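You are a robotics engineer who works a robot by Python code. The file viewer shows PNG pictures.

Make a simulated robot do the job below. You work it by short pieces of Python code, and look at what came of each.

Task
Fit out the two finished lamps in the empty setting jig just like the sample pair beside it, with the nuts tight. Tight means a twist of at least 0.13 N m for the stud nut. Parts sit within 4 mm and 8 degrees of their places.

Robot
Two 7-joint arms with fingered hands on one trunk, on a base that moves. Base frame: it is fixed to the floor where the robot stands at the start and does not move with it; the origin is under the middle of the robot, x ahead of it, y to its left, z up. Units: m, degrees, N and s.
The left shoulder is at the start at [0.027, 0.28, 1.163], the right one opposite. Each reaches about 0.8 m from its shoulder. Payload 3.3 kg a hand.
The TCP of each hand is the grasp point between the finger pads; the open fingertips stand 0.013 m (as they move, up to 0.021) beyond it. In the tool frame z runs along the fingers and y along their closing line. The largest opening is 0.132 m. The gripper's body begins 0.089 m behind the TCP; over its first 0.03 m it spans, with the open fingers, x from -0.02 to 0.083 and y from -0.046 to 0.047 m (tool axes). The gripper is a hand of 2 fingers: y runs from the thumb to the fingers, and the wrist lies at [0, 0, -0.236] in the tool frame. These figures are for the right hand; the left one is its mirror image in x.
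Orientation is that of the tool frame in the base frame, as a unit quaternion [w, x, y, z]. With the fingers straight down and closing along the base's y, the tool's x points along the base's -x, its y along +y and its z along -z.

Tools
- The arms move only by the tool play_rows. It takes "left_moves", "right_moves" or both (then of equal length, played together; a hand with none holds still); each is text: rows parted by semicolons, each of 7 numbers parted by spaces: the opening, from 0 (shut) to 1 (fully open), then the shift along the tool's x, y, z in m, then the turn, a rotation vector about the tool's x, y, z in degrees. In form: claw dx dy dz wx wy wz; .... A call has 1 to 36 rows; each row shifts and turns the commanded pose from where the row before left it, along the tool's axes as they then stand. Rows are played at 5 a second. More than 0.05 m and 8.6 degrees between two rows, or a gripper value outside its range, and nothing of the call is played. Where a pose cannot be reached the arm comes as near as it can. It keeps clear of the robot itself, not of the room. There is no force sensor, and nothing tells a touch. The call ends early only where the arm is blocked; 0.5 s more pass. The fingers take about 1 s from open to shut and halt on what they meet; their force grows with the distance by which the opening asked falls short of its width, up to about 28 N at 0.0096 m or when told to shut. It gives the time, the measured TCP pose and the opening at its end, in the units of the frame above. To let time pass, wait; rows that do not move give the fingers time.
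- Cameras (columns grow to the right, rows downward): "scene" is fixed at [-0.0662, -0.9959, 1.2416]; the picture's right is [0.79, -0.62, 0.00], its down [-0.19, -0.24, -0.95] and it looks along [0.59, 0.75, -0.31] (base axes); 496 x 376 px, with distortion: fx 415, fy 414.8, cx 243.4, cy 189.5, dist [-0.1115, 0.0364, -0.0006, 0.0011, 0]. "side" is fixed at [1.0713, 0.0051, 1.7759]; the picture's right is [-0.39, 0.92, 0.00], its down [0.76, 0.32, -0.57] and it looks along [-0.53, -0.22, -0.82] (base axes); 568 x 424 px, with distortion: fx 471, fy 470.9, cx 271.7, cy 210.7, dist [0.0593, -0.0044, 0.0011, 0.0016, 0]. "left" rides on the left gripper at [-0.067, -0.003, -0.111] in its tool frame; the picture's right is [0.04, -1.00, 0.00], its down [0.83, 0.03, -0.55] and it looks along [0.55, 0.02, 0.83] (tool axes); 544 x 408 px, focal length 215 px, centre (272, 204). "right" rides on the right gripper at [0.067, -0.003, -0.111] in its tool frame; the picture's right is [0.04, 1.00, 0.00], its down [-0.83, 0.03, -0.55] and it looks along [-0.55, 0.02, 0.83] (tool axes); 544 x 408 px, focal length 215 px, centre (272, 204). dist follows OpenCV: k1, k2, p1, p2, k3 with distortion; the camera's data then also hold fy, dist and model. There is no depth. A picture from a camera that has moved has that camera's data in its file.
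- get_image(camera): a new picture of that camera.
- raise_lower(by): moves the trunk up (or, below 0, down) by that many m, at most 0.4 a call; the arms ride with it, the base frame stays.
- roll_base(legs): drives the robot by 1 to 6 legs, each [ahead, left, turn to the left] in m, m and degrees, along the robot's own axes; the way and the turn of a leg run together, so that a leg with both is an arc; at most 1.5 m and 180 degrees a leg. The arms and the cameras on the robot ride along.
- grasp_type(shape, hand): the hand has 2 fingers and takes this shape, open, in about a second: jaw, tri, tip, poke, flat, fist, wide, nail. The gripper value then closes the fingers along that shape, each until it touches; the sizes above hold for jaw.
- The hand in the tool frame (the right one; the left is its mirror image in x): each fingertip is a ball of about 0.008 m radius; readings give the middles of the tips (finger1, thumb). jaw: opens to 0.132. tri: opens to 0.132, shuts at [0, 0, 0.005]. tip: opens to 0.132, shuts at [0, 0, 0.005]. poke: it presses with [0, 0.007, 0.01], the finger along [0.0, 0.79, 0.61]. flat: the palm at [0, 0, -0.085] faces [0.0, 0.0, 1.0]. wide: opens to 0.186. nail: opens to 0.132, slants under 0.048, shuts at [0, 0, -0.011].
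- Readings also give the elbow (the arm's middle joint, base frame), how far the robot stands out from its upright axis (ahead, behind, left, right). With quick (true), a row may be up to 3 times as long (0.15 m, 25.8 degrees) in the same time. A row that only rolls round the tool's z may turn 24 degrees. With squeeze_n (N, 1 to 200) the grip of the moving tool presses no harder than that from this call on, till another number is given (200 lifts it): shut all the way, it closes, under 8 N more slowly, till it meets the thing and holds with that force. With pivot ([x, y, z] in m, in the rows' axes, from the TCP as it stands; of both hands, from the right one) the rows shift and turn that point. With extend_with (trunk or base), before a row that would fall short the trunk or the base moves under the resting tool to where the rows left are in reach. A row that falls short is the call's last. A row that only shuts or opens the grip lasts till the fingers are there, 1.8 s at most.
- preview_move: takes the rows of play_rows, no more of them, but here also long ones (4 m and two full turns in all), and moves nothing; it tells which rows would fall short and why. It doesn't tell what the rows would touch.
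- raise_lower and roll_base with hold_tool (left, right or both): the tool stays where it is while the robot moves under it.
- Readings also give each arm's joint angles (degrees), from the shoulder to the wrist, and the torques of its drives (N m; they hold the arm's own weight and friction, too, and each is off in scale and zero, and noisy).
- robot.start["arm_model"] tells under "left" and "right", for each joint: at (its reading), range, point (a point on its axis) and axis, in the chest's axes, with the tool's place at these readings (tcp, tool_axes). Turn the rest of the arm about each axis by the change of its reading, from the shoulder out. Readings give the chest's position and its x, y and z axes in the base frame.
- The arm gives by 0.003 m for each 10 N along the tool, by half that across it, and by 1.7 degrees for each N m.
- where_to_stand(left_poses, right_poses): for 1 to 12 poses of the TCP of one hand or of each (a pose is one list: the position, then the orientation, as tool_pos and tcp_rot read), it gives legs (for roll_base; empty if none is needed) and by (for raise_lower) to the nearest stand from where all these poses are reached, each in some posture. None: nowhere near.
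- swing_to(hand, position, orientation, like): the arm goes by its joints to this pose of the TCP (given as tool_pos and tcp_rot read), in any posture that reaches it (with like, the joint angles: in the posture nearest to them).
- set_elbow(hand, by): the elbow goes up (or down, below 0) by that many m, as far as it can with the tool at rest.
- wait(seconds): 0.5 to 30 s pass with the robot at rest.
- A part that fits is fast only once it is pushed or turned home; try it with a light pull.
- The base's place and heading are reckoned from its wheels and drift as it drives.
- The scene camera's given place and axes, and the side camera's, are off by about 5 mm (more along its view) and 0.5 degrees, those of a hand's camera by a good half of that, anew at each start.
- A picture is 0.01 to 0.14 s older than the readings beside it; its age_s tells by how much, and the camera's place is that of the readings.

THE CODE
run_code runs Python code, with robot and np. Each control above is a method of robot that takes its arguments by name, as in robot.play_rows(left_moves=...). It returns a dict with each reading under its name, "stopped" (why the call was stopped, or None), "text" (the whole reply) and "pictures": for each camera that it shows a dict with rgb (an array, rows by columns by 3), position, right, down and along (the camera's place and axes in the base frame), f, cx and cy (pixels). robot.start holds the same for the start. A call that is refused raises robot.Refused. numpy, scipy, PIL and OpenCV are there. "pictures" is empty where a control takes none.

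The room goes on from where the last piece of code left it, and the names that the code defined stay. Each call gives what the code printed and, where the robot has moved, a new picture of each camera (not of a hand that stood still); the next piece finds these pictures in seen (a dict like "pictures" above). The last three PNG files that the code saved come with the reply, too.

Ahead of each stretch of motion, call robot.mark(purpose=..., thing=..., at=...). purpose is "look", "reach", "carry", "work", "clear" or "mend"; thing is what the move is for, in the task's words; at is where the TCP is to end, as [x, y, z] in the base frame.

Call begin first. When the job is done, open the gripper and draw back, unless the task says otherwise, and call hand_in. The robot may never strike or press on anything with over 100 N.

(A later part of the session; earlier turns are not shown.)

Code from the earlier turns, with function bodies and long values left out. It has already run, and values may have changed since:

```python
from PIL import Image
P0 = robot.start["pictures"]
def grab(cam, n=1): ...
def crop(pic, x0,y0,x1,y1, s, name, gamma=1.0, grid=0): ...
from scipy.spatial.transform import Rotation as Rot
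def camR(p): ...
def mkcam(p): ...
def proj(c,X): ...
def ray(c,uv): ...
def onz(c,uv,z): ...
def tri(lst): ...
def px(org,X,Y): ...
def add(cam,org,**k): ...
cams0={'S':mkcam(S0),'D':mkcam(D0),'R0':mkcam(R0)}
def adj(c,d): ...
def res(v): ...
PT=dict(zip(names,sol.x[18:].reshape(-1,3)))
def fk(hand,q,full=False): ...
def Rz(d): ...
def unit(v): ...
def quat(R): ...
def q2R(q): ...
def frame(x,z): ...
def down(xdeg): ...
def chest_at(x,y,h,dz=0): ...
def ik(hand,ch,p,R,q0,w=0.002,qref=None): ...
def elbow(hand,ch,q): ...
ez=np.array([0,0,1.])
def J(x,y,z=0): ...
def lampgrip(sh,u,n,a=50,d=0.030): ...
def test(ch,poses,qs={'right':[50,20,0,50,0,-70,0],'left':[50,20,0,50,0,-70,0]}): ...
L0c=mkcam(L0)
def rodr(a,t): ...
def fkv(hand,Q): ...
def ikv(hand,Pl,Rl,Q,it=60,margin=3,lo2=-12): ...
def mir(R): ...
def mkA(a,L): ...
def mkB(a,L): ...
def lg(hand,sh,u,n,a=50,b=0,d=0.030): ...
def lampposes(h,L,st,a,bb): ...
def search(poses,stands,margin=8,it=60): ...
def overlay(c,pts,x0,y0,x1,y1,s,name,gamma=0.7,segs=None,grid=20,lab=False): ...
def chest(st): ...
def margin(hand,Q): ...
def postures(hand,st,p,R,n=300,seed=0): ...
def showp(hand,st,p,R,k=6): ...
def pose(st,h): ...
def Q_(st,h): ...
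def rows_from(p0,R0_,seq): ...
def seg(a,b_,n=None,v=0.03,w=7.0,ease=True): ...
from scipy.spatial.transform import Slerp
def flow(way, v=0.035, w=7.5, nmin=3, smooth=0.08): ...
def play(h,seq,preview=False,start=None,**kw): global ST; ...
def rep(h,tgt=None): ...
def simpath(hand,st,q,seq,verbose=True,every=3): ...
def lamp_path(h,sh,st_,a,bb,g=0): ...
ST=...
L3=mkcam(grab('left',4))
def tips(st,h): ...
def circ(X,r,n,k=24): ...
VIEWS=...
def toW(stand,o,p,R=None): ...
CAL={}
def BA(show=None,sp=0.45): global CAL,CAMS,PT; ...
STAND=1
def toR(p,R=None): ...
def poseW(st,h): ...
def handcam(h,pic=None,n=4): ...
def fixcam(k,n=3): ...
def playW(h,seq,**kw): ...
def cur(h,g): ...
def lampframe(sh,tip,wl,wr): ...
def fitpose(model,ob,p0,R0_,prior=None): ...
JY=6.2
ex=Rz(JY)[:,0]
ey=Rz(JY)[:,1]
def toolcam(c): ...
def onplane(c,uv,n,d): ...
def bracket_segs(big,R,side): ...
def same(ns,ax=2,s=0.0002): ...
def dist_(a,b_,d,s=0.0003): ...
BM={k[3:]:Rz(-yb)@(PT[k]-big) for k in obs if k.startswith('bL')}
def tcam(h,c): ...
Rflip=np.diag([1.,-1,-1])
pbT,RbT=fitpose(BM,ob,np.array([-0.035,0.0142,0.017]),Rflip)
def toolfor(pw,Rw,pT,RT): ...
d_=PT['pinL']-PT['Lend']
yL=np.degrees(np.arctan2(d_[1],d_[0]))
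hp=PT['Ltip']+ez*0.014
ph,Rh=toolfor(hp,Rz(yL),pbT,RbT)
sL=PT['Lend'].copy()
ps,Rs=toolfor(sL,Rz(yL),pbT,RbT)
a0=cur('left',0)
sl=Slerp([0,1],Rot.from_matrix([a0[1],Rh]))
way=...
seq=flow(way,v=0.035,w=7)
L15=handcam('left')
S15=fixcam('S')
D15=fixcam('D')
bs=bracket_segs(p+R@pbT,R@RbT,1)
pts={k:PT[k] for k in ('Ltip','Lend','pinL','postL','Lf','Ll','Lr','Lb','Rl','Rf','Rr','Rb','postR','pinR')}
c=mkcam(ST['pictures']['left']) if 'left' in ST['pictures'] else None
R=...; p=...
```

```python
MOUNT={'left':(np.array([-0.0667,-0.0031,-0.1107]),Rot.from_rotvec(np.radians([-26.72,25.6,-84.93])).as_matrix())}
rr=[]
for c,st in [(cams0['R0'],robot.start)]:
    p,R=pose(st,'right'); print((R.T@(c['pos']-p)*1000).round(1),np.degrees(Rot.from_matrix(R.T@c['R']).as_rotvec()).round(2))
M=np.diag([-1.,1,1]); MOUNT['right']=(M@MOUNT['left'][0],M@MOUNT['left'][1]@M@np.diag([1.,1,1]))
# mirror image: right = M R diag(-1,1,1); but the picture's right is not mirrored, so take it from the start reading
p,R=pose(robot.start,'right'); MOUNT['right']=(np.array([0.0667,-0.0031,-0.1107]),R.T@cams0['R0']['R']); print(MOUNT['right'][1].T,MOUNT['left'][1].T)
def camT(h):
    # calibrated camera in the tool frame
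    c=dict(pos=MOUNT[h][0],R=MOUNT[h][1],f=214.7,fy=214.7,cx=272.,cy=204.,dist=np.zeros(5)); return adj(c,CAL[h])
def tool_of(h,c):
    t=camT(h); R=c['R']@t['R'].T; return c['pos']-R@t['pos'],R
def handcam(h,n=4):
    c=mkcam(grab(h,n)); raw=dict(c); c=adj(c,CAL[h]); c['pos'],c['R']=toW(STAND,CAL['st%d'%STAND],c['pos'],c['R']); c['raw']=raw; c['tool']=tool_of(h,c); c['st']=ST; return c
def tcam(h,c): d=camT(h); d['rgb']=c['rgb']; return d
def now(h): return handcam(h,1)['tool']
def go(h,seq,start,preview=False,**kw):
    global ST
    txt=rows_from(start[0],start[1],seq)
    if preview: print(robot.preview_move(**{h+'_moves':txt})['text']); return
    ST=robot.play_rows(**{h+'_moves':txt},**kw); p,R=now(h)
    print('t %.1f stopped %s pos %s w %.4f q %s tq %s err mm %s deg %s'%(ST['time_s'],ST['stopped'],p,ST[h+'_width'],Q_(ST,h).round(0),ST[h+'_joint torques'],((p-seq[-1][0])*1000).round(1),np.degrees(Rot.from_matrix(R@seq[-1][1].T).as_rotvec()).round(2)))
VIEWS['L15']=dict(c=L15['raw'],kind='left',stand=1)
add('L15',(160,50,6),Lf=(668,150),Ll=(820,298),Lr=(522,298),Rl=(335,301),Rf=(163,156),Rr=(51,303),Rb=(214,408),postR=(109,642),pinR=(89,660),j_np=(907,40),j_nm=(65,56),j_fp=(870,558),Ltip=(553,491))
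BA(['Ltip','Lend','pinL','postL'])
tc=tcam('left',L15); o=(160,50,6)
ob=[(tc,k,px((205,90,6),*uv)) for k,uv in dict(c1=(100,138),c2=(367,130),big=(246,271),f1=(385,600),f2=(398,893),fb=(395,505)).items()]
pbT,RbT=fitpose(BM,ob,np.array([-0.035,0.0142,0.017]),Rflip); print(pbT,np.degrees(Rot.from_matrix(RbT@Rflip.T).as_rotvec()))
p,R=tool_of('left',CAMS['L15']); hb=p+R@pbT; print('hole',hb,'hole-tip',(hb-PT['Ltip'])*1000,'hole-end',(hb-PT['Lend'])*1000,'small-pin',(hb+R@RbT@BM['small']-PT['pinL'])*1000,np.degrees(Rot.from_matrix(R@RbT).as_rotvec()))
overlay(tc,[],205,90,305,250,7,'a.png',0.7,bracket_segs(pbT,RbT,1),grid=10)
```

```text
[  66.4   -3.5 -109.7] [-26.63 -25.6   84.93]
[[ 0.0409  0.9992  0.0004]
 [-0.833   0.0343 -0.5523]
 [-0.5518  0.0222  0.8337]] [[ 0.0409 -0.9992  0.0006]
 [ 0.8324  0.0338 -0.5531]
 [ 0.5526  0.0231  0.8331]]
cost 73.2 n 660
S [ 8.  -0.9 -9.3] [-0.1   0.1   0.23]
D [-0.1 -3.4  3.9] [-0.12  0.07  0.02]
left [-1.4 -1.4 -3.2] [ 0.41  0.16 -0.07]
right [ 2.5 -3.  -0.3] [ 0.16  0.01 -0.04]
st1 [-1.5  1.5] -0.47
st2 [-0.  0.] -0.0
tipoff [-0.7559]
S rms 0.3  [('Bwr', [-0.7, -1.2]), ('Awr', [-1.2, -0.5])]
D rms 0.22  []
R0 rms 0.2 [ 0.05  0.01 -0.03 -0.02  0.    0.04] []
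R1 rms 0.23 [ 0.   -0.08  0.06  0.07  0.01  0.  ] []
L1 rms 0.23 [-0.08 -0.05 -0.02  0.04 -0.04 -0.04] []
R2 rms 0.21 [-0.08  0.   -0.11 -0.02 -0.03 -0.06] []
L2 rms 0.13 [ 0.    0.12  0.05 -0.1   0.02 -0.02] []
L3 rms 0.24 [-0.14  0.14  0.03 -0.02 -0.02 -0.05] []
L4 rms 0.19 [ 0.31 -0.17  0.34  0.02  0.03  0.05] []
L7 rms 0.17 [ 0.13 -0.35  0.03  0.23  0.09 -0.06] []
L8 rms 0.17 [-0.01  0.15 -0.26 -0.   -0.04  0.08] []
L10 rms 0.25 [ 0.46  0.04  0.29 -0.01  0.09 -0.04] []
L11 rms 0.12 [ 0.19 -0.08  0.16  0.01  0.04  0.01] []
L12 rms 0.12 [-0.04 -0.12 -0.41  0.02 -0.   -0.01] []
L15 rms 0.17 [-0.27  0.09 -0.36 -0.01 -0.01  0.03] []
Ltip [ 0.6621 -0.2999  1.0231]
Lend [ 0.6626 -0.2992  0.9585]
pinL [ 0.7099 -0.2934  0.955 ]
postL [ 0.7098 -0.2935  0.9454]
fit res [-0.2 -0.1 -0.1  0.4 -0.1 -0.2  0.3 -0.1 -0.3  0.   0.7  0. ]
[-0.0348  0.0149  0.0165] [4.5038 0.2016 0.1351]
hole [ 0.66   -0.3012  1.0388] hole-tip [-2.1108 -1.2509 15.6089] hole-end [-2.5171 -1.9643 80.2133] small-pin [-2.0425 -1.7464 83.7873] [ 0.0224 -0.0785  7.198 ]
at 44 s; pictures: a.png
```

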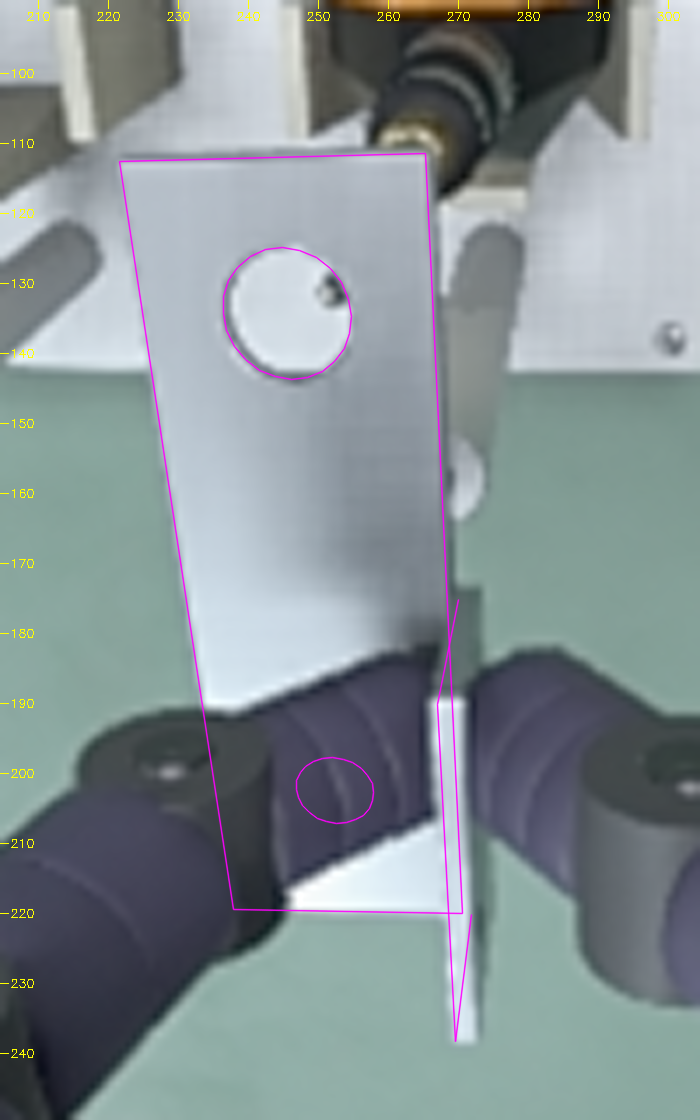

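```python
Rw=Rz(7.0)
w1=toolfor(PT['Ltip']+ez*0.007,Rw,pbT,RbT); w2=toolfor(PT['Lend']+ez*0.0065,Rw,pbT,RbT)
st=(p,R); seq=flow([(p,R,0),(*w1,0),(*w2,0)],v=0.009)
go('left',seq,st)
L16=handcam('left')
p,R=L16['tool']; bs=bracket_segs(p+R@pbT,R@RbT,1)
pts={k:PT[k] for k in ('Ltip','Lend','pinL','postL','Lf','Ll','Lr','Lb','Rl','Rf','Rr','Rb','postR','pinR')}
overlay(L16,pts,130,50,330,240,6,'a.png',0.7,bs+[circ(PT['Lend'],0.004,ez)],grid=10)
hb=p+R@pbT; print('hole-end',(hb-PT['Lend'])*1000,'small-pin',(hb+R@RbT@BM['small']-PT['pinL'])*1000)
```

```text
t 47.1 stopped None pos [ 0.6938 -0.2798  0.9806] w 0.0000 q [ 39.   1.   3.  52. -52. -87.  -2.] tq [12.83, 0.34, 0.66, 4.58, -0.09, 0.02, 0.08] err mm [-1.4 -1.   0.4] deg [ 0.12 -0.16 -0.27]
hole-end [-1.4184 -0.7928  6.7536] small-pin [-0.8962 -0.966  10.4052]
at 47 s; pictures: scene, left, side, a.png
```

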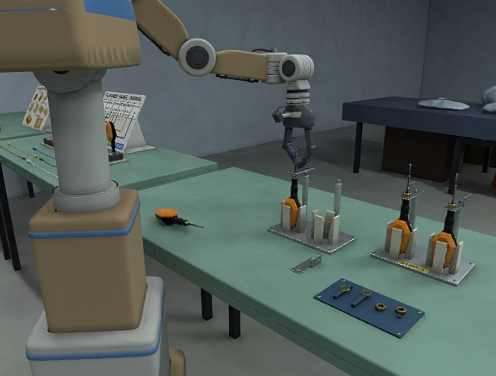

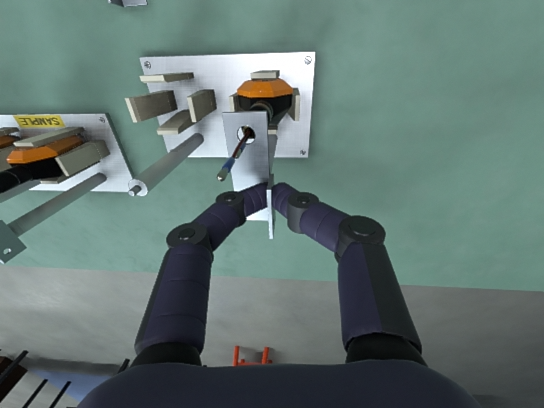

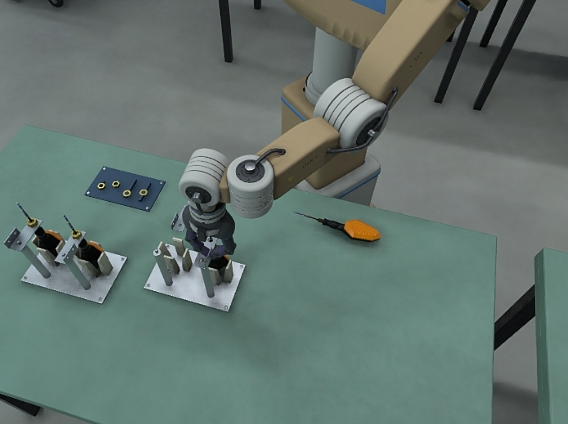

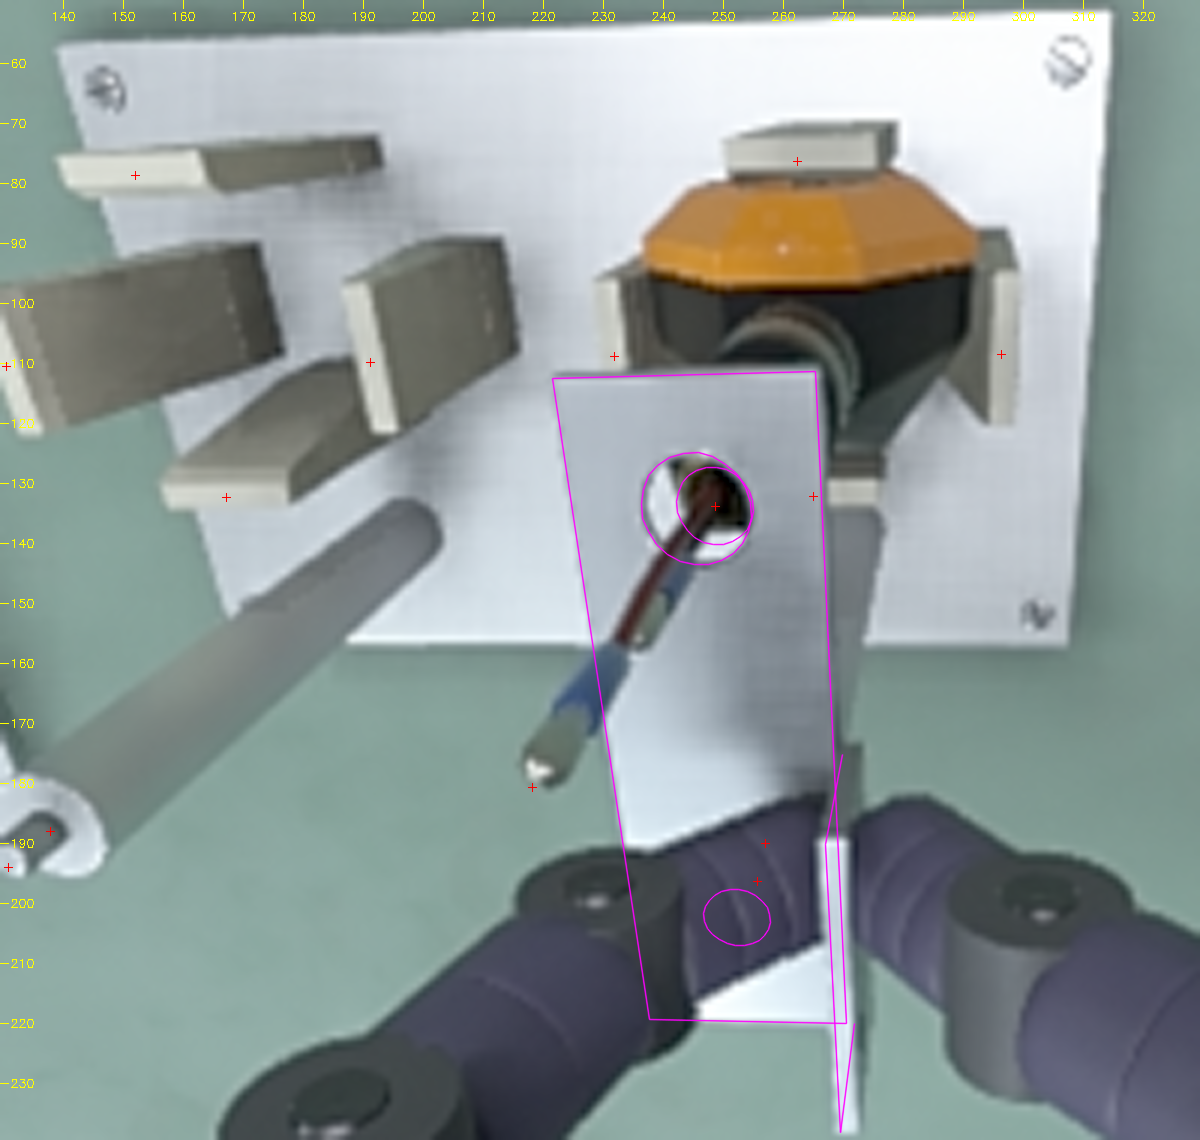

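```python
VIEWS['L16']=dict(c=L16['raw'],kind='left',stand=1)
add('L16',(130,50,6),Lf=(801,155),Ll=(1004,347),Rl=(370,357),Rf=(135,173),Rb=(227,493),j_np=(1115,9),j_nm=(57,43),j_fp=(1069,646),Lend=(718,490),Ltip=(540,768))
BA(['Ltip','Lend','pinL','postL'])
p,R=tool_of('left',CAMS['L16']); hb=p+R@pbT; print('hole-end',(hb-PT['Lend'])*1000,'small-pin',(hb+R@RbT@BM['small']-PT['pinL'])*1000,np.degrees(Rot.from_matrix(R@RbT).as_rotvec()))
```

```text
cost 76.6 n 686
S [ 7.9 -0.8 -9.2] [-0.09  0.1   0.22]
D [-0.  -3.7  3.9] [-0.14  0.06  0.03]
left [-1.5 -1.2 -3.2] [ 0.42  0.17 -0.07]
right [ 2.5 -2.9 -0.3] [ 0.17  0.02 -0.04]
st1 [-1.3  1.4] -0.47
st2 [-0. -0.] 0.0
tipoff [-0.6348]
S rms 0.3  [('Bwr', [-0.7, -1.2]), ('Awr', [-1.2, -0.5])]
D rms 0.22  []
R0 rms 0.2 [ 0.04  0.02 -0.03 -0.02 -0.    0.04] []
R1 rms 0.23 [ 0.   -0.08  0.06  0.07  0.01  0.  ] []
L1 rms 0.23 [-0.08 -0.05 -0.01  0.03 -0.04 -0.04] []
R2 rms 0.21 [-0.08 -0.01 -0.11 -0.02 -0.03 -0.07] []
L2 rms 0.13 [ 0.01  0.12  0.06 -0.12  0.03 -0.02] []
L3 rms 0.25 [-0.17  0.09  0.04 -0.02 -0.02 -0.05] []
L4 rms 0.19 [ 0.28 -0.23  0.34  0.02  0.03  0.05] []
L7 rms 0.18 [ 0.14 -0.35  0.01  0.26  0.1  -0.07] []
L8 rms 0.19 [ 0.05  0.12 -0.37  0.   -0.04  0.07] []
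L10 rms 0.23 [ 0.47 -0.02  0.32 -0.    0.1  -0.05] []
L11 rms 0.12 [ 0.23 -0.08  0.16  0.01  0.04  0.01] []
L12 rms 0.12 [ 0.01 -0.13 -0.41  0.02  0.   -0.01] []
L15 rms 0.19 [-0.16 -0.16 -0.45 -0.02 -0.01  0.01] []
L16 rms 0.15 [-0.27  0.56  0.12 -0.02 -0.03  0.04] []
Ltip [ 0.6619 -0.2999  1.023 ]
Lend [ 0.6618 -0.2992  0.9586]
pinL [ 0.7098 -0.2934  0.9551]
postL [ 0.7098 -0.2936  0.9454]
hole-end [ 0.0494 -1.0492  6.9186] small-pin [-0.0814 -1.2786 10.6427] [ 0.106  -0.1939  6.6828]
at 47 s; pictures: none, as the robot has not moved
```

```python
d=np.array([0.0001,0.0012,0])
seq=[(p+d*0.7-ez*0.001,R,0),(p+d-ez*0.003,R,0),(p+d-ez*0.007,R,0),(p+d-ez*0.011,R,0),(p+d-ez*0.0145,R,0),(p+d-ez*0.0168,R,0)]
go('left',seq,(p,R))
L17=handcam('left'); S17=fixcam('S'); D17=fixcam('D')
p,R=L17['tool']; bs=bracket_segs(p+R@pbT,R@RbT,1)
overlay(L17,pts,150,50,330,250,6,'a.png',0.7,bs+[circ(PT['Lend'],0.004,ez)],grid=10)
hb=p+R@pbT; print('hole-end',(hb-PT['Lend'])*1000,'small-pin',(hb+R@RbT@BM['small']-PT['pinL'])*1000)
Image.fromarray(np.hstack([overlay(S17,[],275,140,335,220,10,None,0.6,None,grid=10),overlay(D17,[],180,210,240,290,10,None,0.6,None,grid=10)])).save('b.png')
```

```text
t 49.3 stopped None pos [ 0.6947 -0.2765  0.964 ] w 0.0000 q [ 38.   3.   0.  50. -49. -82.  -3.] tq [11.98, 1.38, 0.8, 4.25, -0.12, -0.7, 0.15] err mm [ 0.1  2.4 -0.1] deg [-0.17 -0.    0.03]
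hole-end [ 0.2486  2.5027 -9.9453] small-pin [ 0.1151  2.2958 -6.2342]
at 49 s; pictures: scene, left, side, a.png, b.png
```

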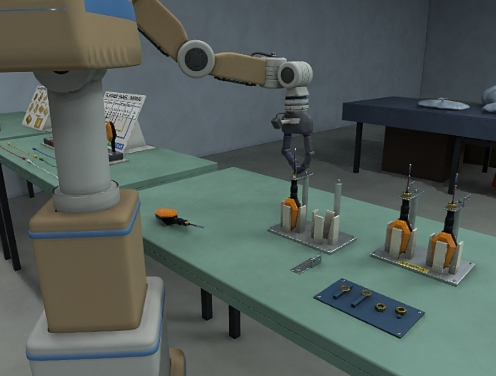

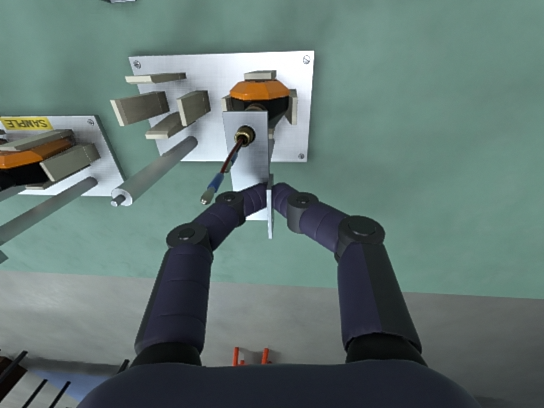

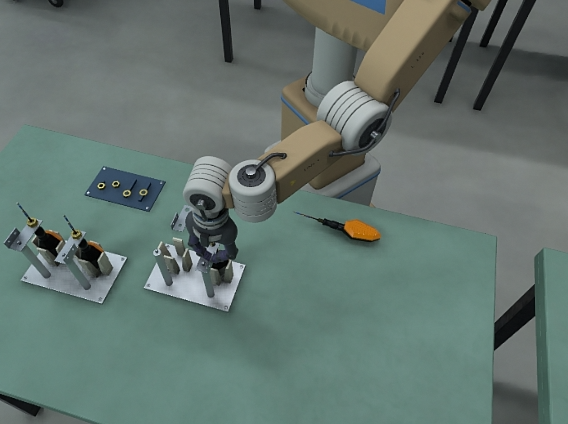

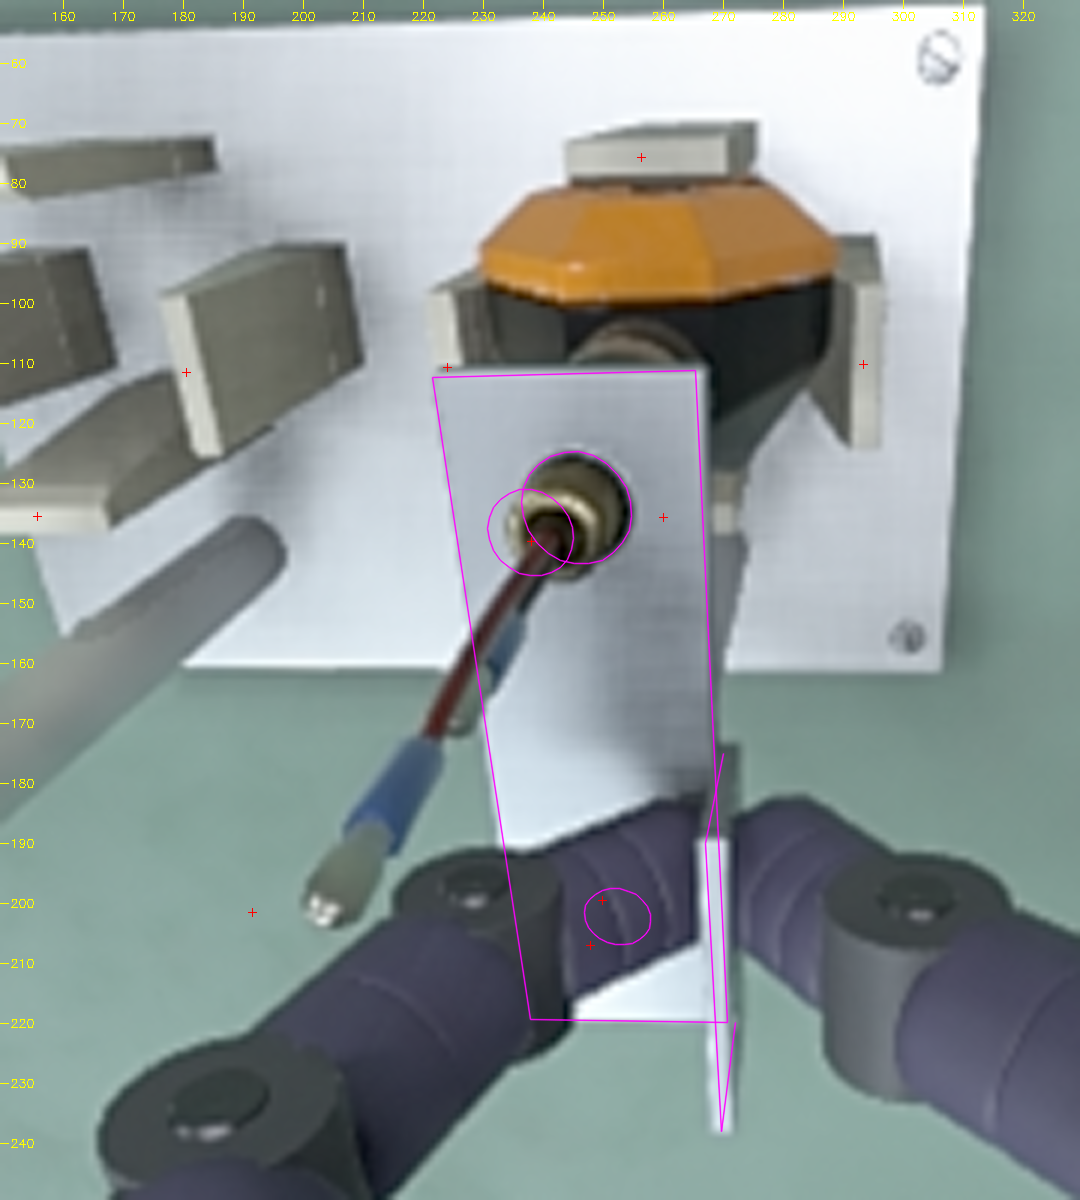

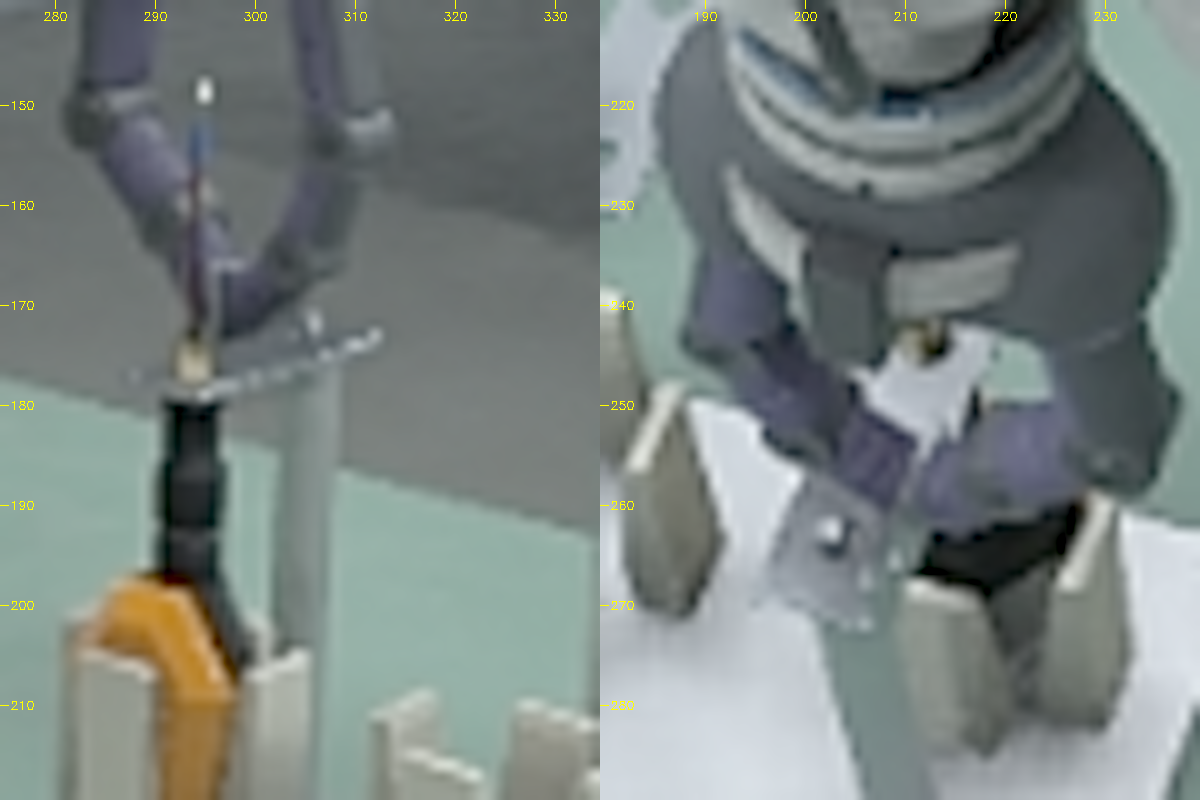

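```python
robot.mark(purpose='clear',thing='left bracket',at=[float(v) for v in toR(p+ez*0.09)])
seq=[(p,R,0.11)]+flow([(p,R,0.11),(p+ez*0.03,R,0.11),(p+ez*0.09+ey*0.01,R,0.15)],v=0.02)
go('left',seq,(p,R))
L18=handcam('left'); S18=fixcam('S'); D18=fixcam('D')
overlay(L18,pts,150,50,330,250,6,'a.png',0.7,None,grid=10)
Image.fromarray(np.hstack([overlay(S18,[],275,140,335,220,10,None,0.6,None,grid=10),overlay(D18,[],180,210,240,290,10,None,0.6,None,grid=10)])).save('b.png')
```

```text
t 52.0 stopped None pos [ 0.6927 -0.2672  1.0544] w 0.0169 q [  40.  -10.   27.   68.  -64. -112.   -5.] tq [12.33, -0.78, -1.29, 3.76, -0.09, -0.06, 0.02] err mm [-1.  -0.6  0.4] deg [ 0.02 -0.02  0.12]
at 52 s; pictures: scene, left, side, a.png, b.png
```

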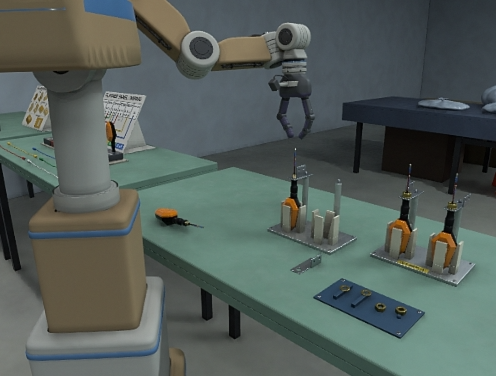

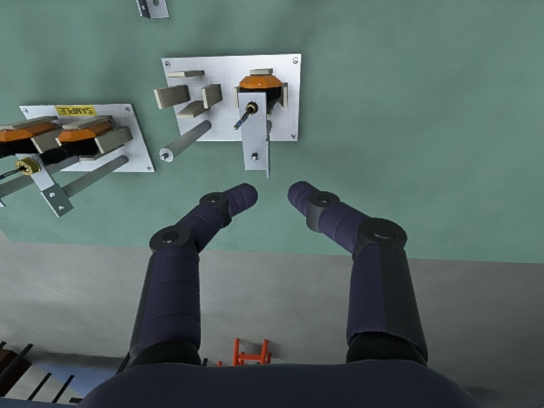

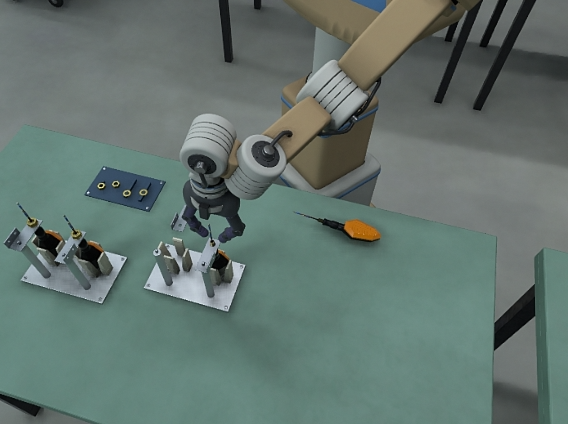

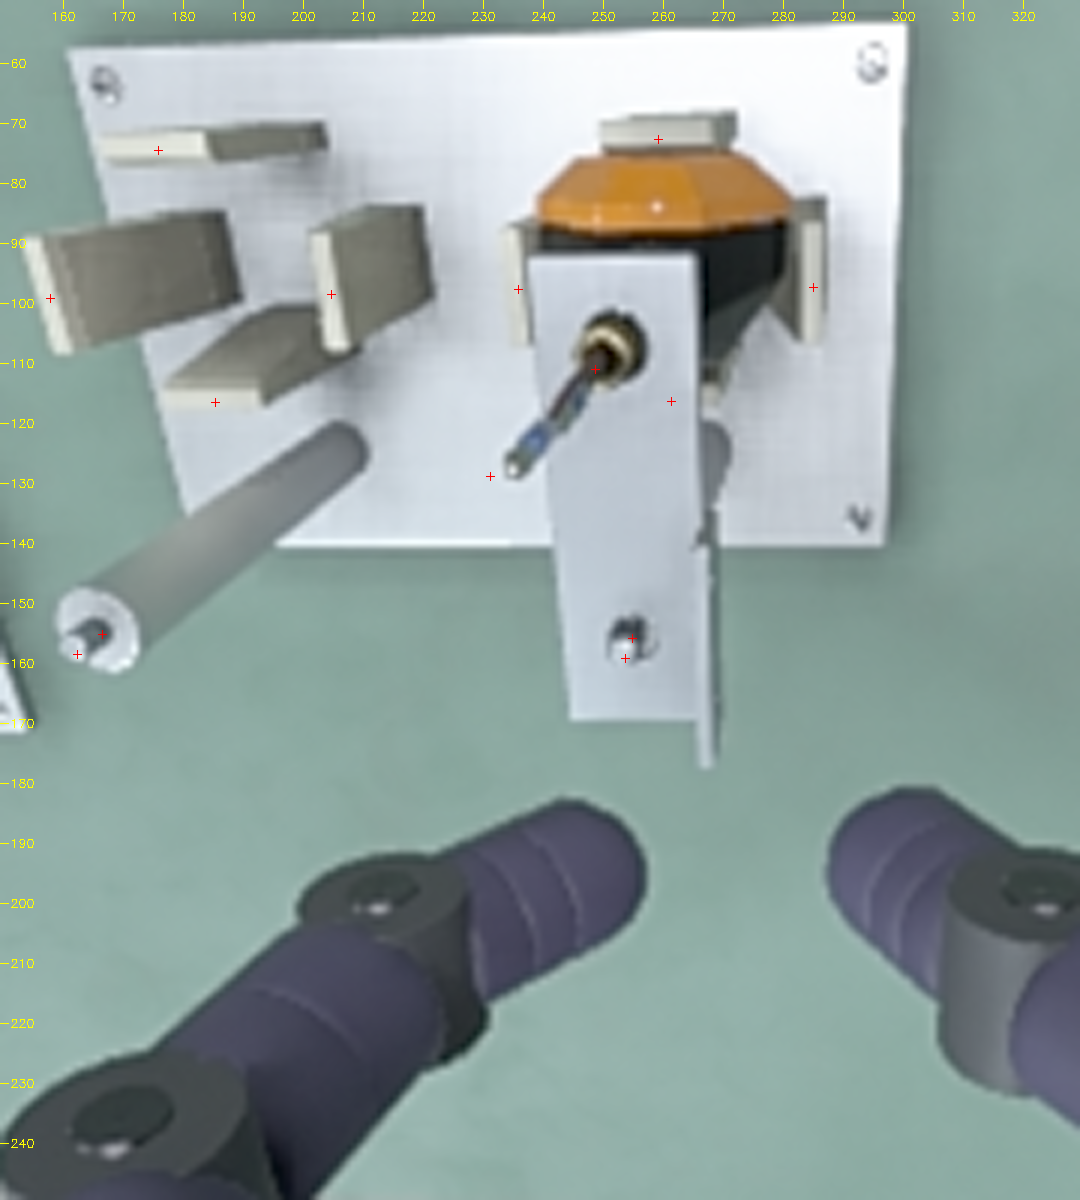

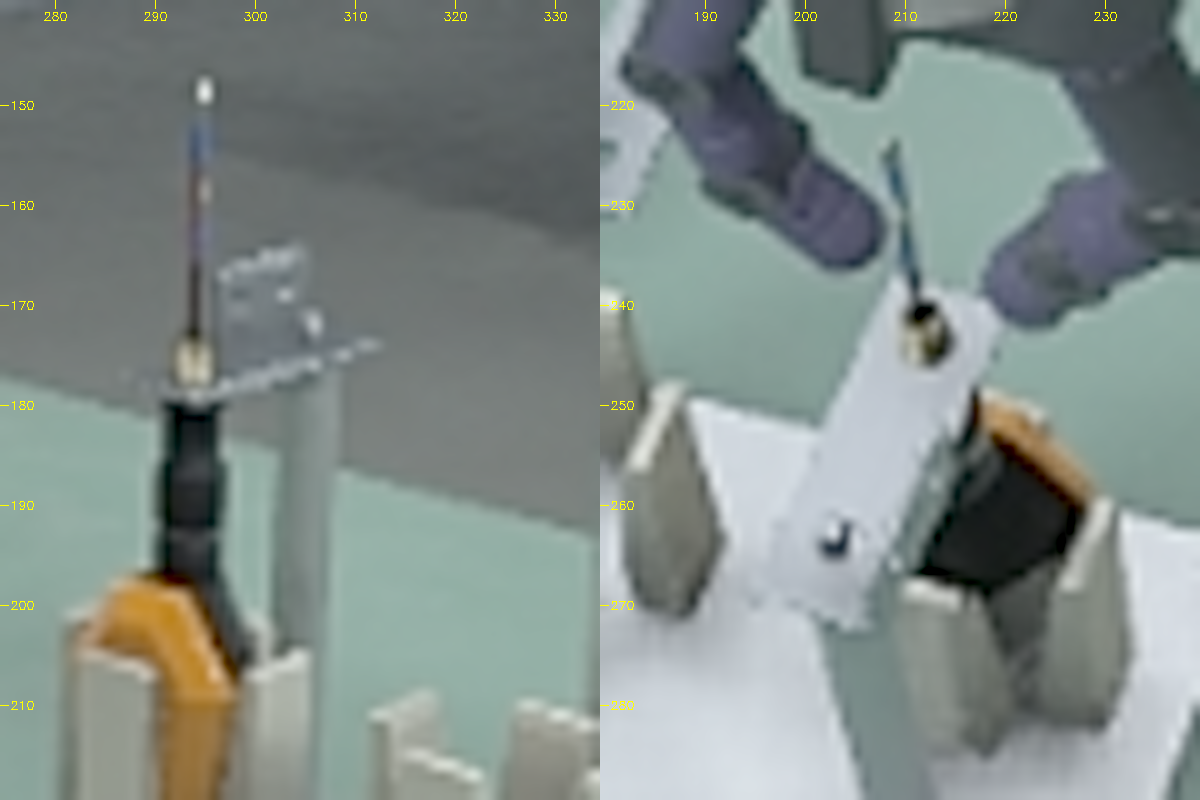

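```python
VIEWS['L18']=dict(c=L18['raw'],kind='left',stand=1)
add('L18',(150,50,6),Lf=(657,133),Ll=(811,284),Lr=(517,284),Rl=(329,290),Rf=(154,147),Rr=(48,295),Rb=(213,397),postR=(97,630),pinR=(72,648),pinL=(622,652),j_np=(908,24),j_nm=(68,48),j_fp=(885,546),L2tip=(515,467),L2end=(606,353))
add('S',(275,140,10),L2tip=(205,80),L2end=(192,343)); add('D',(180,210,10),L2tip=(292,143),L2end=(320,322))
BA(['L2tip','L2end','Ltip','Lend'])
studR=(PT['Rl']+PT['Rr'])/2; studR[2]=PT['postR'][2]; studL=PT['L2end'].copy(); studL[2]=PT['postL'][2]
uA=unit(PT['Atip']-PT['Ash']); nA=unit(ez-uA*uA[2]); print(uA,studR,studL)
f1=PT['bR_small']-PT['bR_big']; f1[2]=0; f1=unit(f1); f2=np.cross(ez,f1); yR=np.degrees(np.arctan2(f1[1],f1[0])); print(yR)
bRg=PT['bR_big']+f1*0.035-f2*0.0142+ez*0.017
def fake(h): 
    c,CR=chest(ST); x,y,h0=ST['robot x, y, heading']; o_=np.array([x,y,0]); Q=Rz(h-h0)
    return {'chest position':Q@(c-o_)+o_,'chest axes':(Q@CR).T}
def bestm(st,p,R):
    Q,el=postures('right',st,p,R,120)
    return -1 if len(Q)==0 else int(margin('right',Q).min(1).max())
keys=[('bR',bRg,down(yR+180)),('bRup',studR+ex*0.035-ey*0.0142+ez*0.108,down(JY+180)),('bRset',studR+ex*0.035-ey*0.0142+ez*0.02,down(JY+180)),
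   ('W1',PT['W1'],down(JY+180)),('N2',PT['N2'],down(JY+180)),('nutLup',studL+ez*0.095,down(JY+180)),('nutRup',studR+ez*0.095,down(JY+180)),('nutL',studL+ez*0.015,down(JY+180)),('nutR',studR+ez*0.015,down(JY+180))]
for a,bb in [(40,0),(40,10),(35,15)]:
    keys+=[('pick%d_%d'%(a,bb),*lg('right',PT['Ash'],uA,nA,a,bb)),('set',*lg('right',studR,ez,-ex,a+3,bb)),('up',*lg('right',studR+ez*0.09,ez,-ex,a+3,bb))]
print([k[0] for k in keys])
for h in (6,10,14,18,22): print(h,[bestm(fake(h),p,R) for n,p,R in keys])
```

```text
cost 80.6 n 730
S [ 7.8 -0.6 -9. ] [-0.08  0.11  0.19]
D [ 0.1 -4.6  3.8] [-0.19  0.06  0.04]
left [-1.5 -1.  -3.2] [ 0.44  0.17 -0.06]
right [ 2.5 -2.8 -0.3] [ 0.17  0.02 -0.04]
st1 [-1.2  1.5] -0.47
st2 [ 0. -0.] -0.0
tipoff [-0.427]
S rms 0.3  [('Bwr', [-0.7, -1.2]), ('Awr', [-1.2, -0.5])]
D rms 0.23  []
R0 rms 0.2 [ 0.04  0.02 -0.03 -0.02 -0.    0.04] []
R1 rms 0.23 [-0.   -0.08  0.06  0.07  0.01  0.  ] []
L1 rms 0.23 [-0.08 -0.06 -0.02  0.04 -0.05 -0.05] []
R2 rms 0.22 [-0.08 -0.01 -0.12 -0.01 -0.03 -0.07] []
L2 rms 0.13 [ 0.01  0.13  0.07 -0.12  0.03 -0.02] []
L3 rms 0.25 [-0.2   0.05  0.04 -0.01 -0.03 -0.04] []
L4 rms 0.19 [ 0.25 -0.29  0.33  0.03  0.03  0.05] []
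L7 rms 0.2 [ 0.08 -0.37 -0.03  0.25  0.09 -0.07] []
L8 rms 0.19 [ 0.02  0.12 -0.41  0.   -0.05  0.07] []
L10 rms 0.23 [ 0.45 -0.01  0.29 -0.    0.09 -0.05] []
L11 rms 0.12 [ 0.26 -0.1   0.16  0.02  0.05  0.01] []
L12 rms 0.12 [ 0.06 -0.16 -0.42  0.02  0.01 -0.01] []
L15 rms 0.19 [-0.21 -0.27 -0.51 -0.01 -0.02  0.02] []
L16 rms 0.15 [-0.32  0.43  0.08 -0.01 -0.04  0.04] []
L18 rms 0.14 [ 0.16  0.4   0.18 -0.04  0.02  0.  ] []
L2tip [ 0.6615 -0.2966  1.0244]
L2end [ 0.6613 -0.2974  0.9572]
Ltip [ 0.6621 -0.2998  1.0231]
Lend [ 0.6619 -0.2992  0.9588]
[ 0.1046 -0.9862  0.1282] [ 0.6721 -0.3981  0.9456] [ 0.6613 -0.2974  0.9456]
7.434254165465456
['bR', 'bRup', 'bRset', 'W1', 'N2', 'nutLup', 'nutRup', 'nutL', 'nutR', 'pick40_0', 'set', 'up', 'pick40_10', 'set', 'up', 'pick35_15', 'set', 'up']
6 [39, 25, 21, 43, 19, 15, 22, 15, 27, -1, 53, 46, 13, 57, 45, 13, 57, 47]
10 [40, 20, 29, 46, 33, 21, 22, 21, 28, 12, 57, 42, 18, 61, 41, 18, 61, 43]
14 [41, 21, 33, 49, 39, 22, 21, 26, 28, 19, 59, 38, 23, 60, 38, 22, 62, 40]
18 [42, 20, 26, 52, 42, 22, 20, 26, 28, 25, 56, 35, 27, 57, 35, 26, 60, 37]
22 [44, 19, 29, 55, 45, 22, 19, 28, 27, 30, 54, 32, 31, 54, 32, 29, 57, 35]
at 52 s; pictures: none, as the robot has not moved
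```

```python
pgA,RgA=lg('right',PT['Ash'],uA,nA,40,0,0.031)
robot.mark(purpose='reach',thing='lamp',at=[float(v) for v in toR(pgA)])
ST=robot.roll_base(legs=[[0,0,47]])
print(ST['text'])
STAND=2; CAL['st2']=CAL['st1'].copy()
R3=handcam('right'); L19=handcam('left')
stat={k:PT[k] for k in PT if k[0] in 'jtWNRps' or k[:2] in ('bR','L2') or k in('Lf','Ll','Lr','Atip','Ash','Aend')}
overlay(R3,stat,130,60,400,240,4.6,'a.png',0.7,None,grid=10)
overlay(L19,stat,0,0,544,408,2.3,'b.png',0.7,None,grid=20)
```

```text
time_s: 54.7
left_tool_pos: [0.5661, 0.1328, 1.0536]
left_tcp_rot: [0.035, 0.892, 0.45, 0.017]
left_width: 0.0169
left_shape: jaw
left_fingertips: [[-0.0003, 0.0174, 0.0056], [0.0002, -0.0182, 0.0052]]
left_joint angles: [40.1, -10.0, 26.8, 67.7, -64.4, -112.2, -4.6]
left_joint torques: [13.32, 0.04, -1.66, 3.31, 0.05, 0.08, 0.09]
left_elbow: [0.325, 0.071, 1.247]
right_tool_pos: [0.5252, -0.4656, 1.4386]
right_tcp_rot: [0.003, -0.127, 0.992, 0.002]
right_width: 0.132
right_shape: jaw
right_fingertips: [[-0.0001, 0.074, 0.0051], [0.0009, -0.074, 0.0051]]
right_joint angles: [-9.9, 146.4, 42.8, 109.6, -84.1, 58.4, 51.1]
right_joint torques: [5.84, 3.48, 2.66, -3.83, 0.14, 0.0, 0.03]
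right_elbow: [0.3543, -0.6076, 1.6968]
trunk travel left (down, up): [-0.733, 0.028]
robot x, y, heading: [0.1633, -0.2185, 14.6]
stands out: [0.517, 0.309, 0.358, 0.5]
chest position: [0.1689, -0.2181, 1.4518]
chest axes: [[0.9681, 0.2506, -0.0031], [-0.2506, 0.9681, 0.0009], [0.0033, -0.0001, 1.0]]
at 55 s; pictures: scene, right, left, side, a.png, b.png
```

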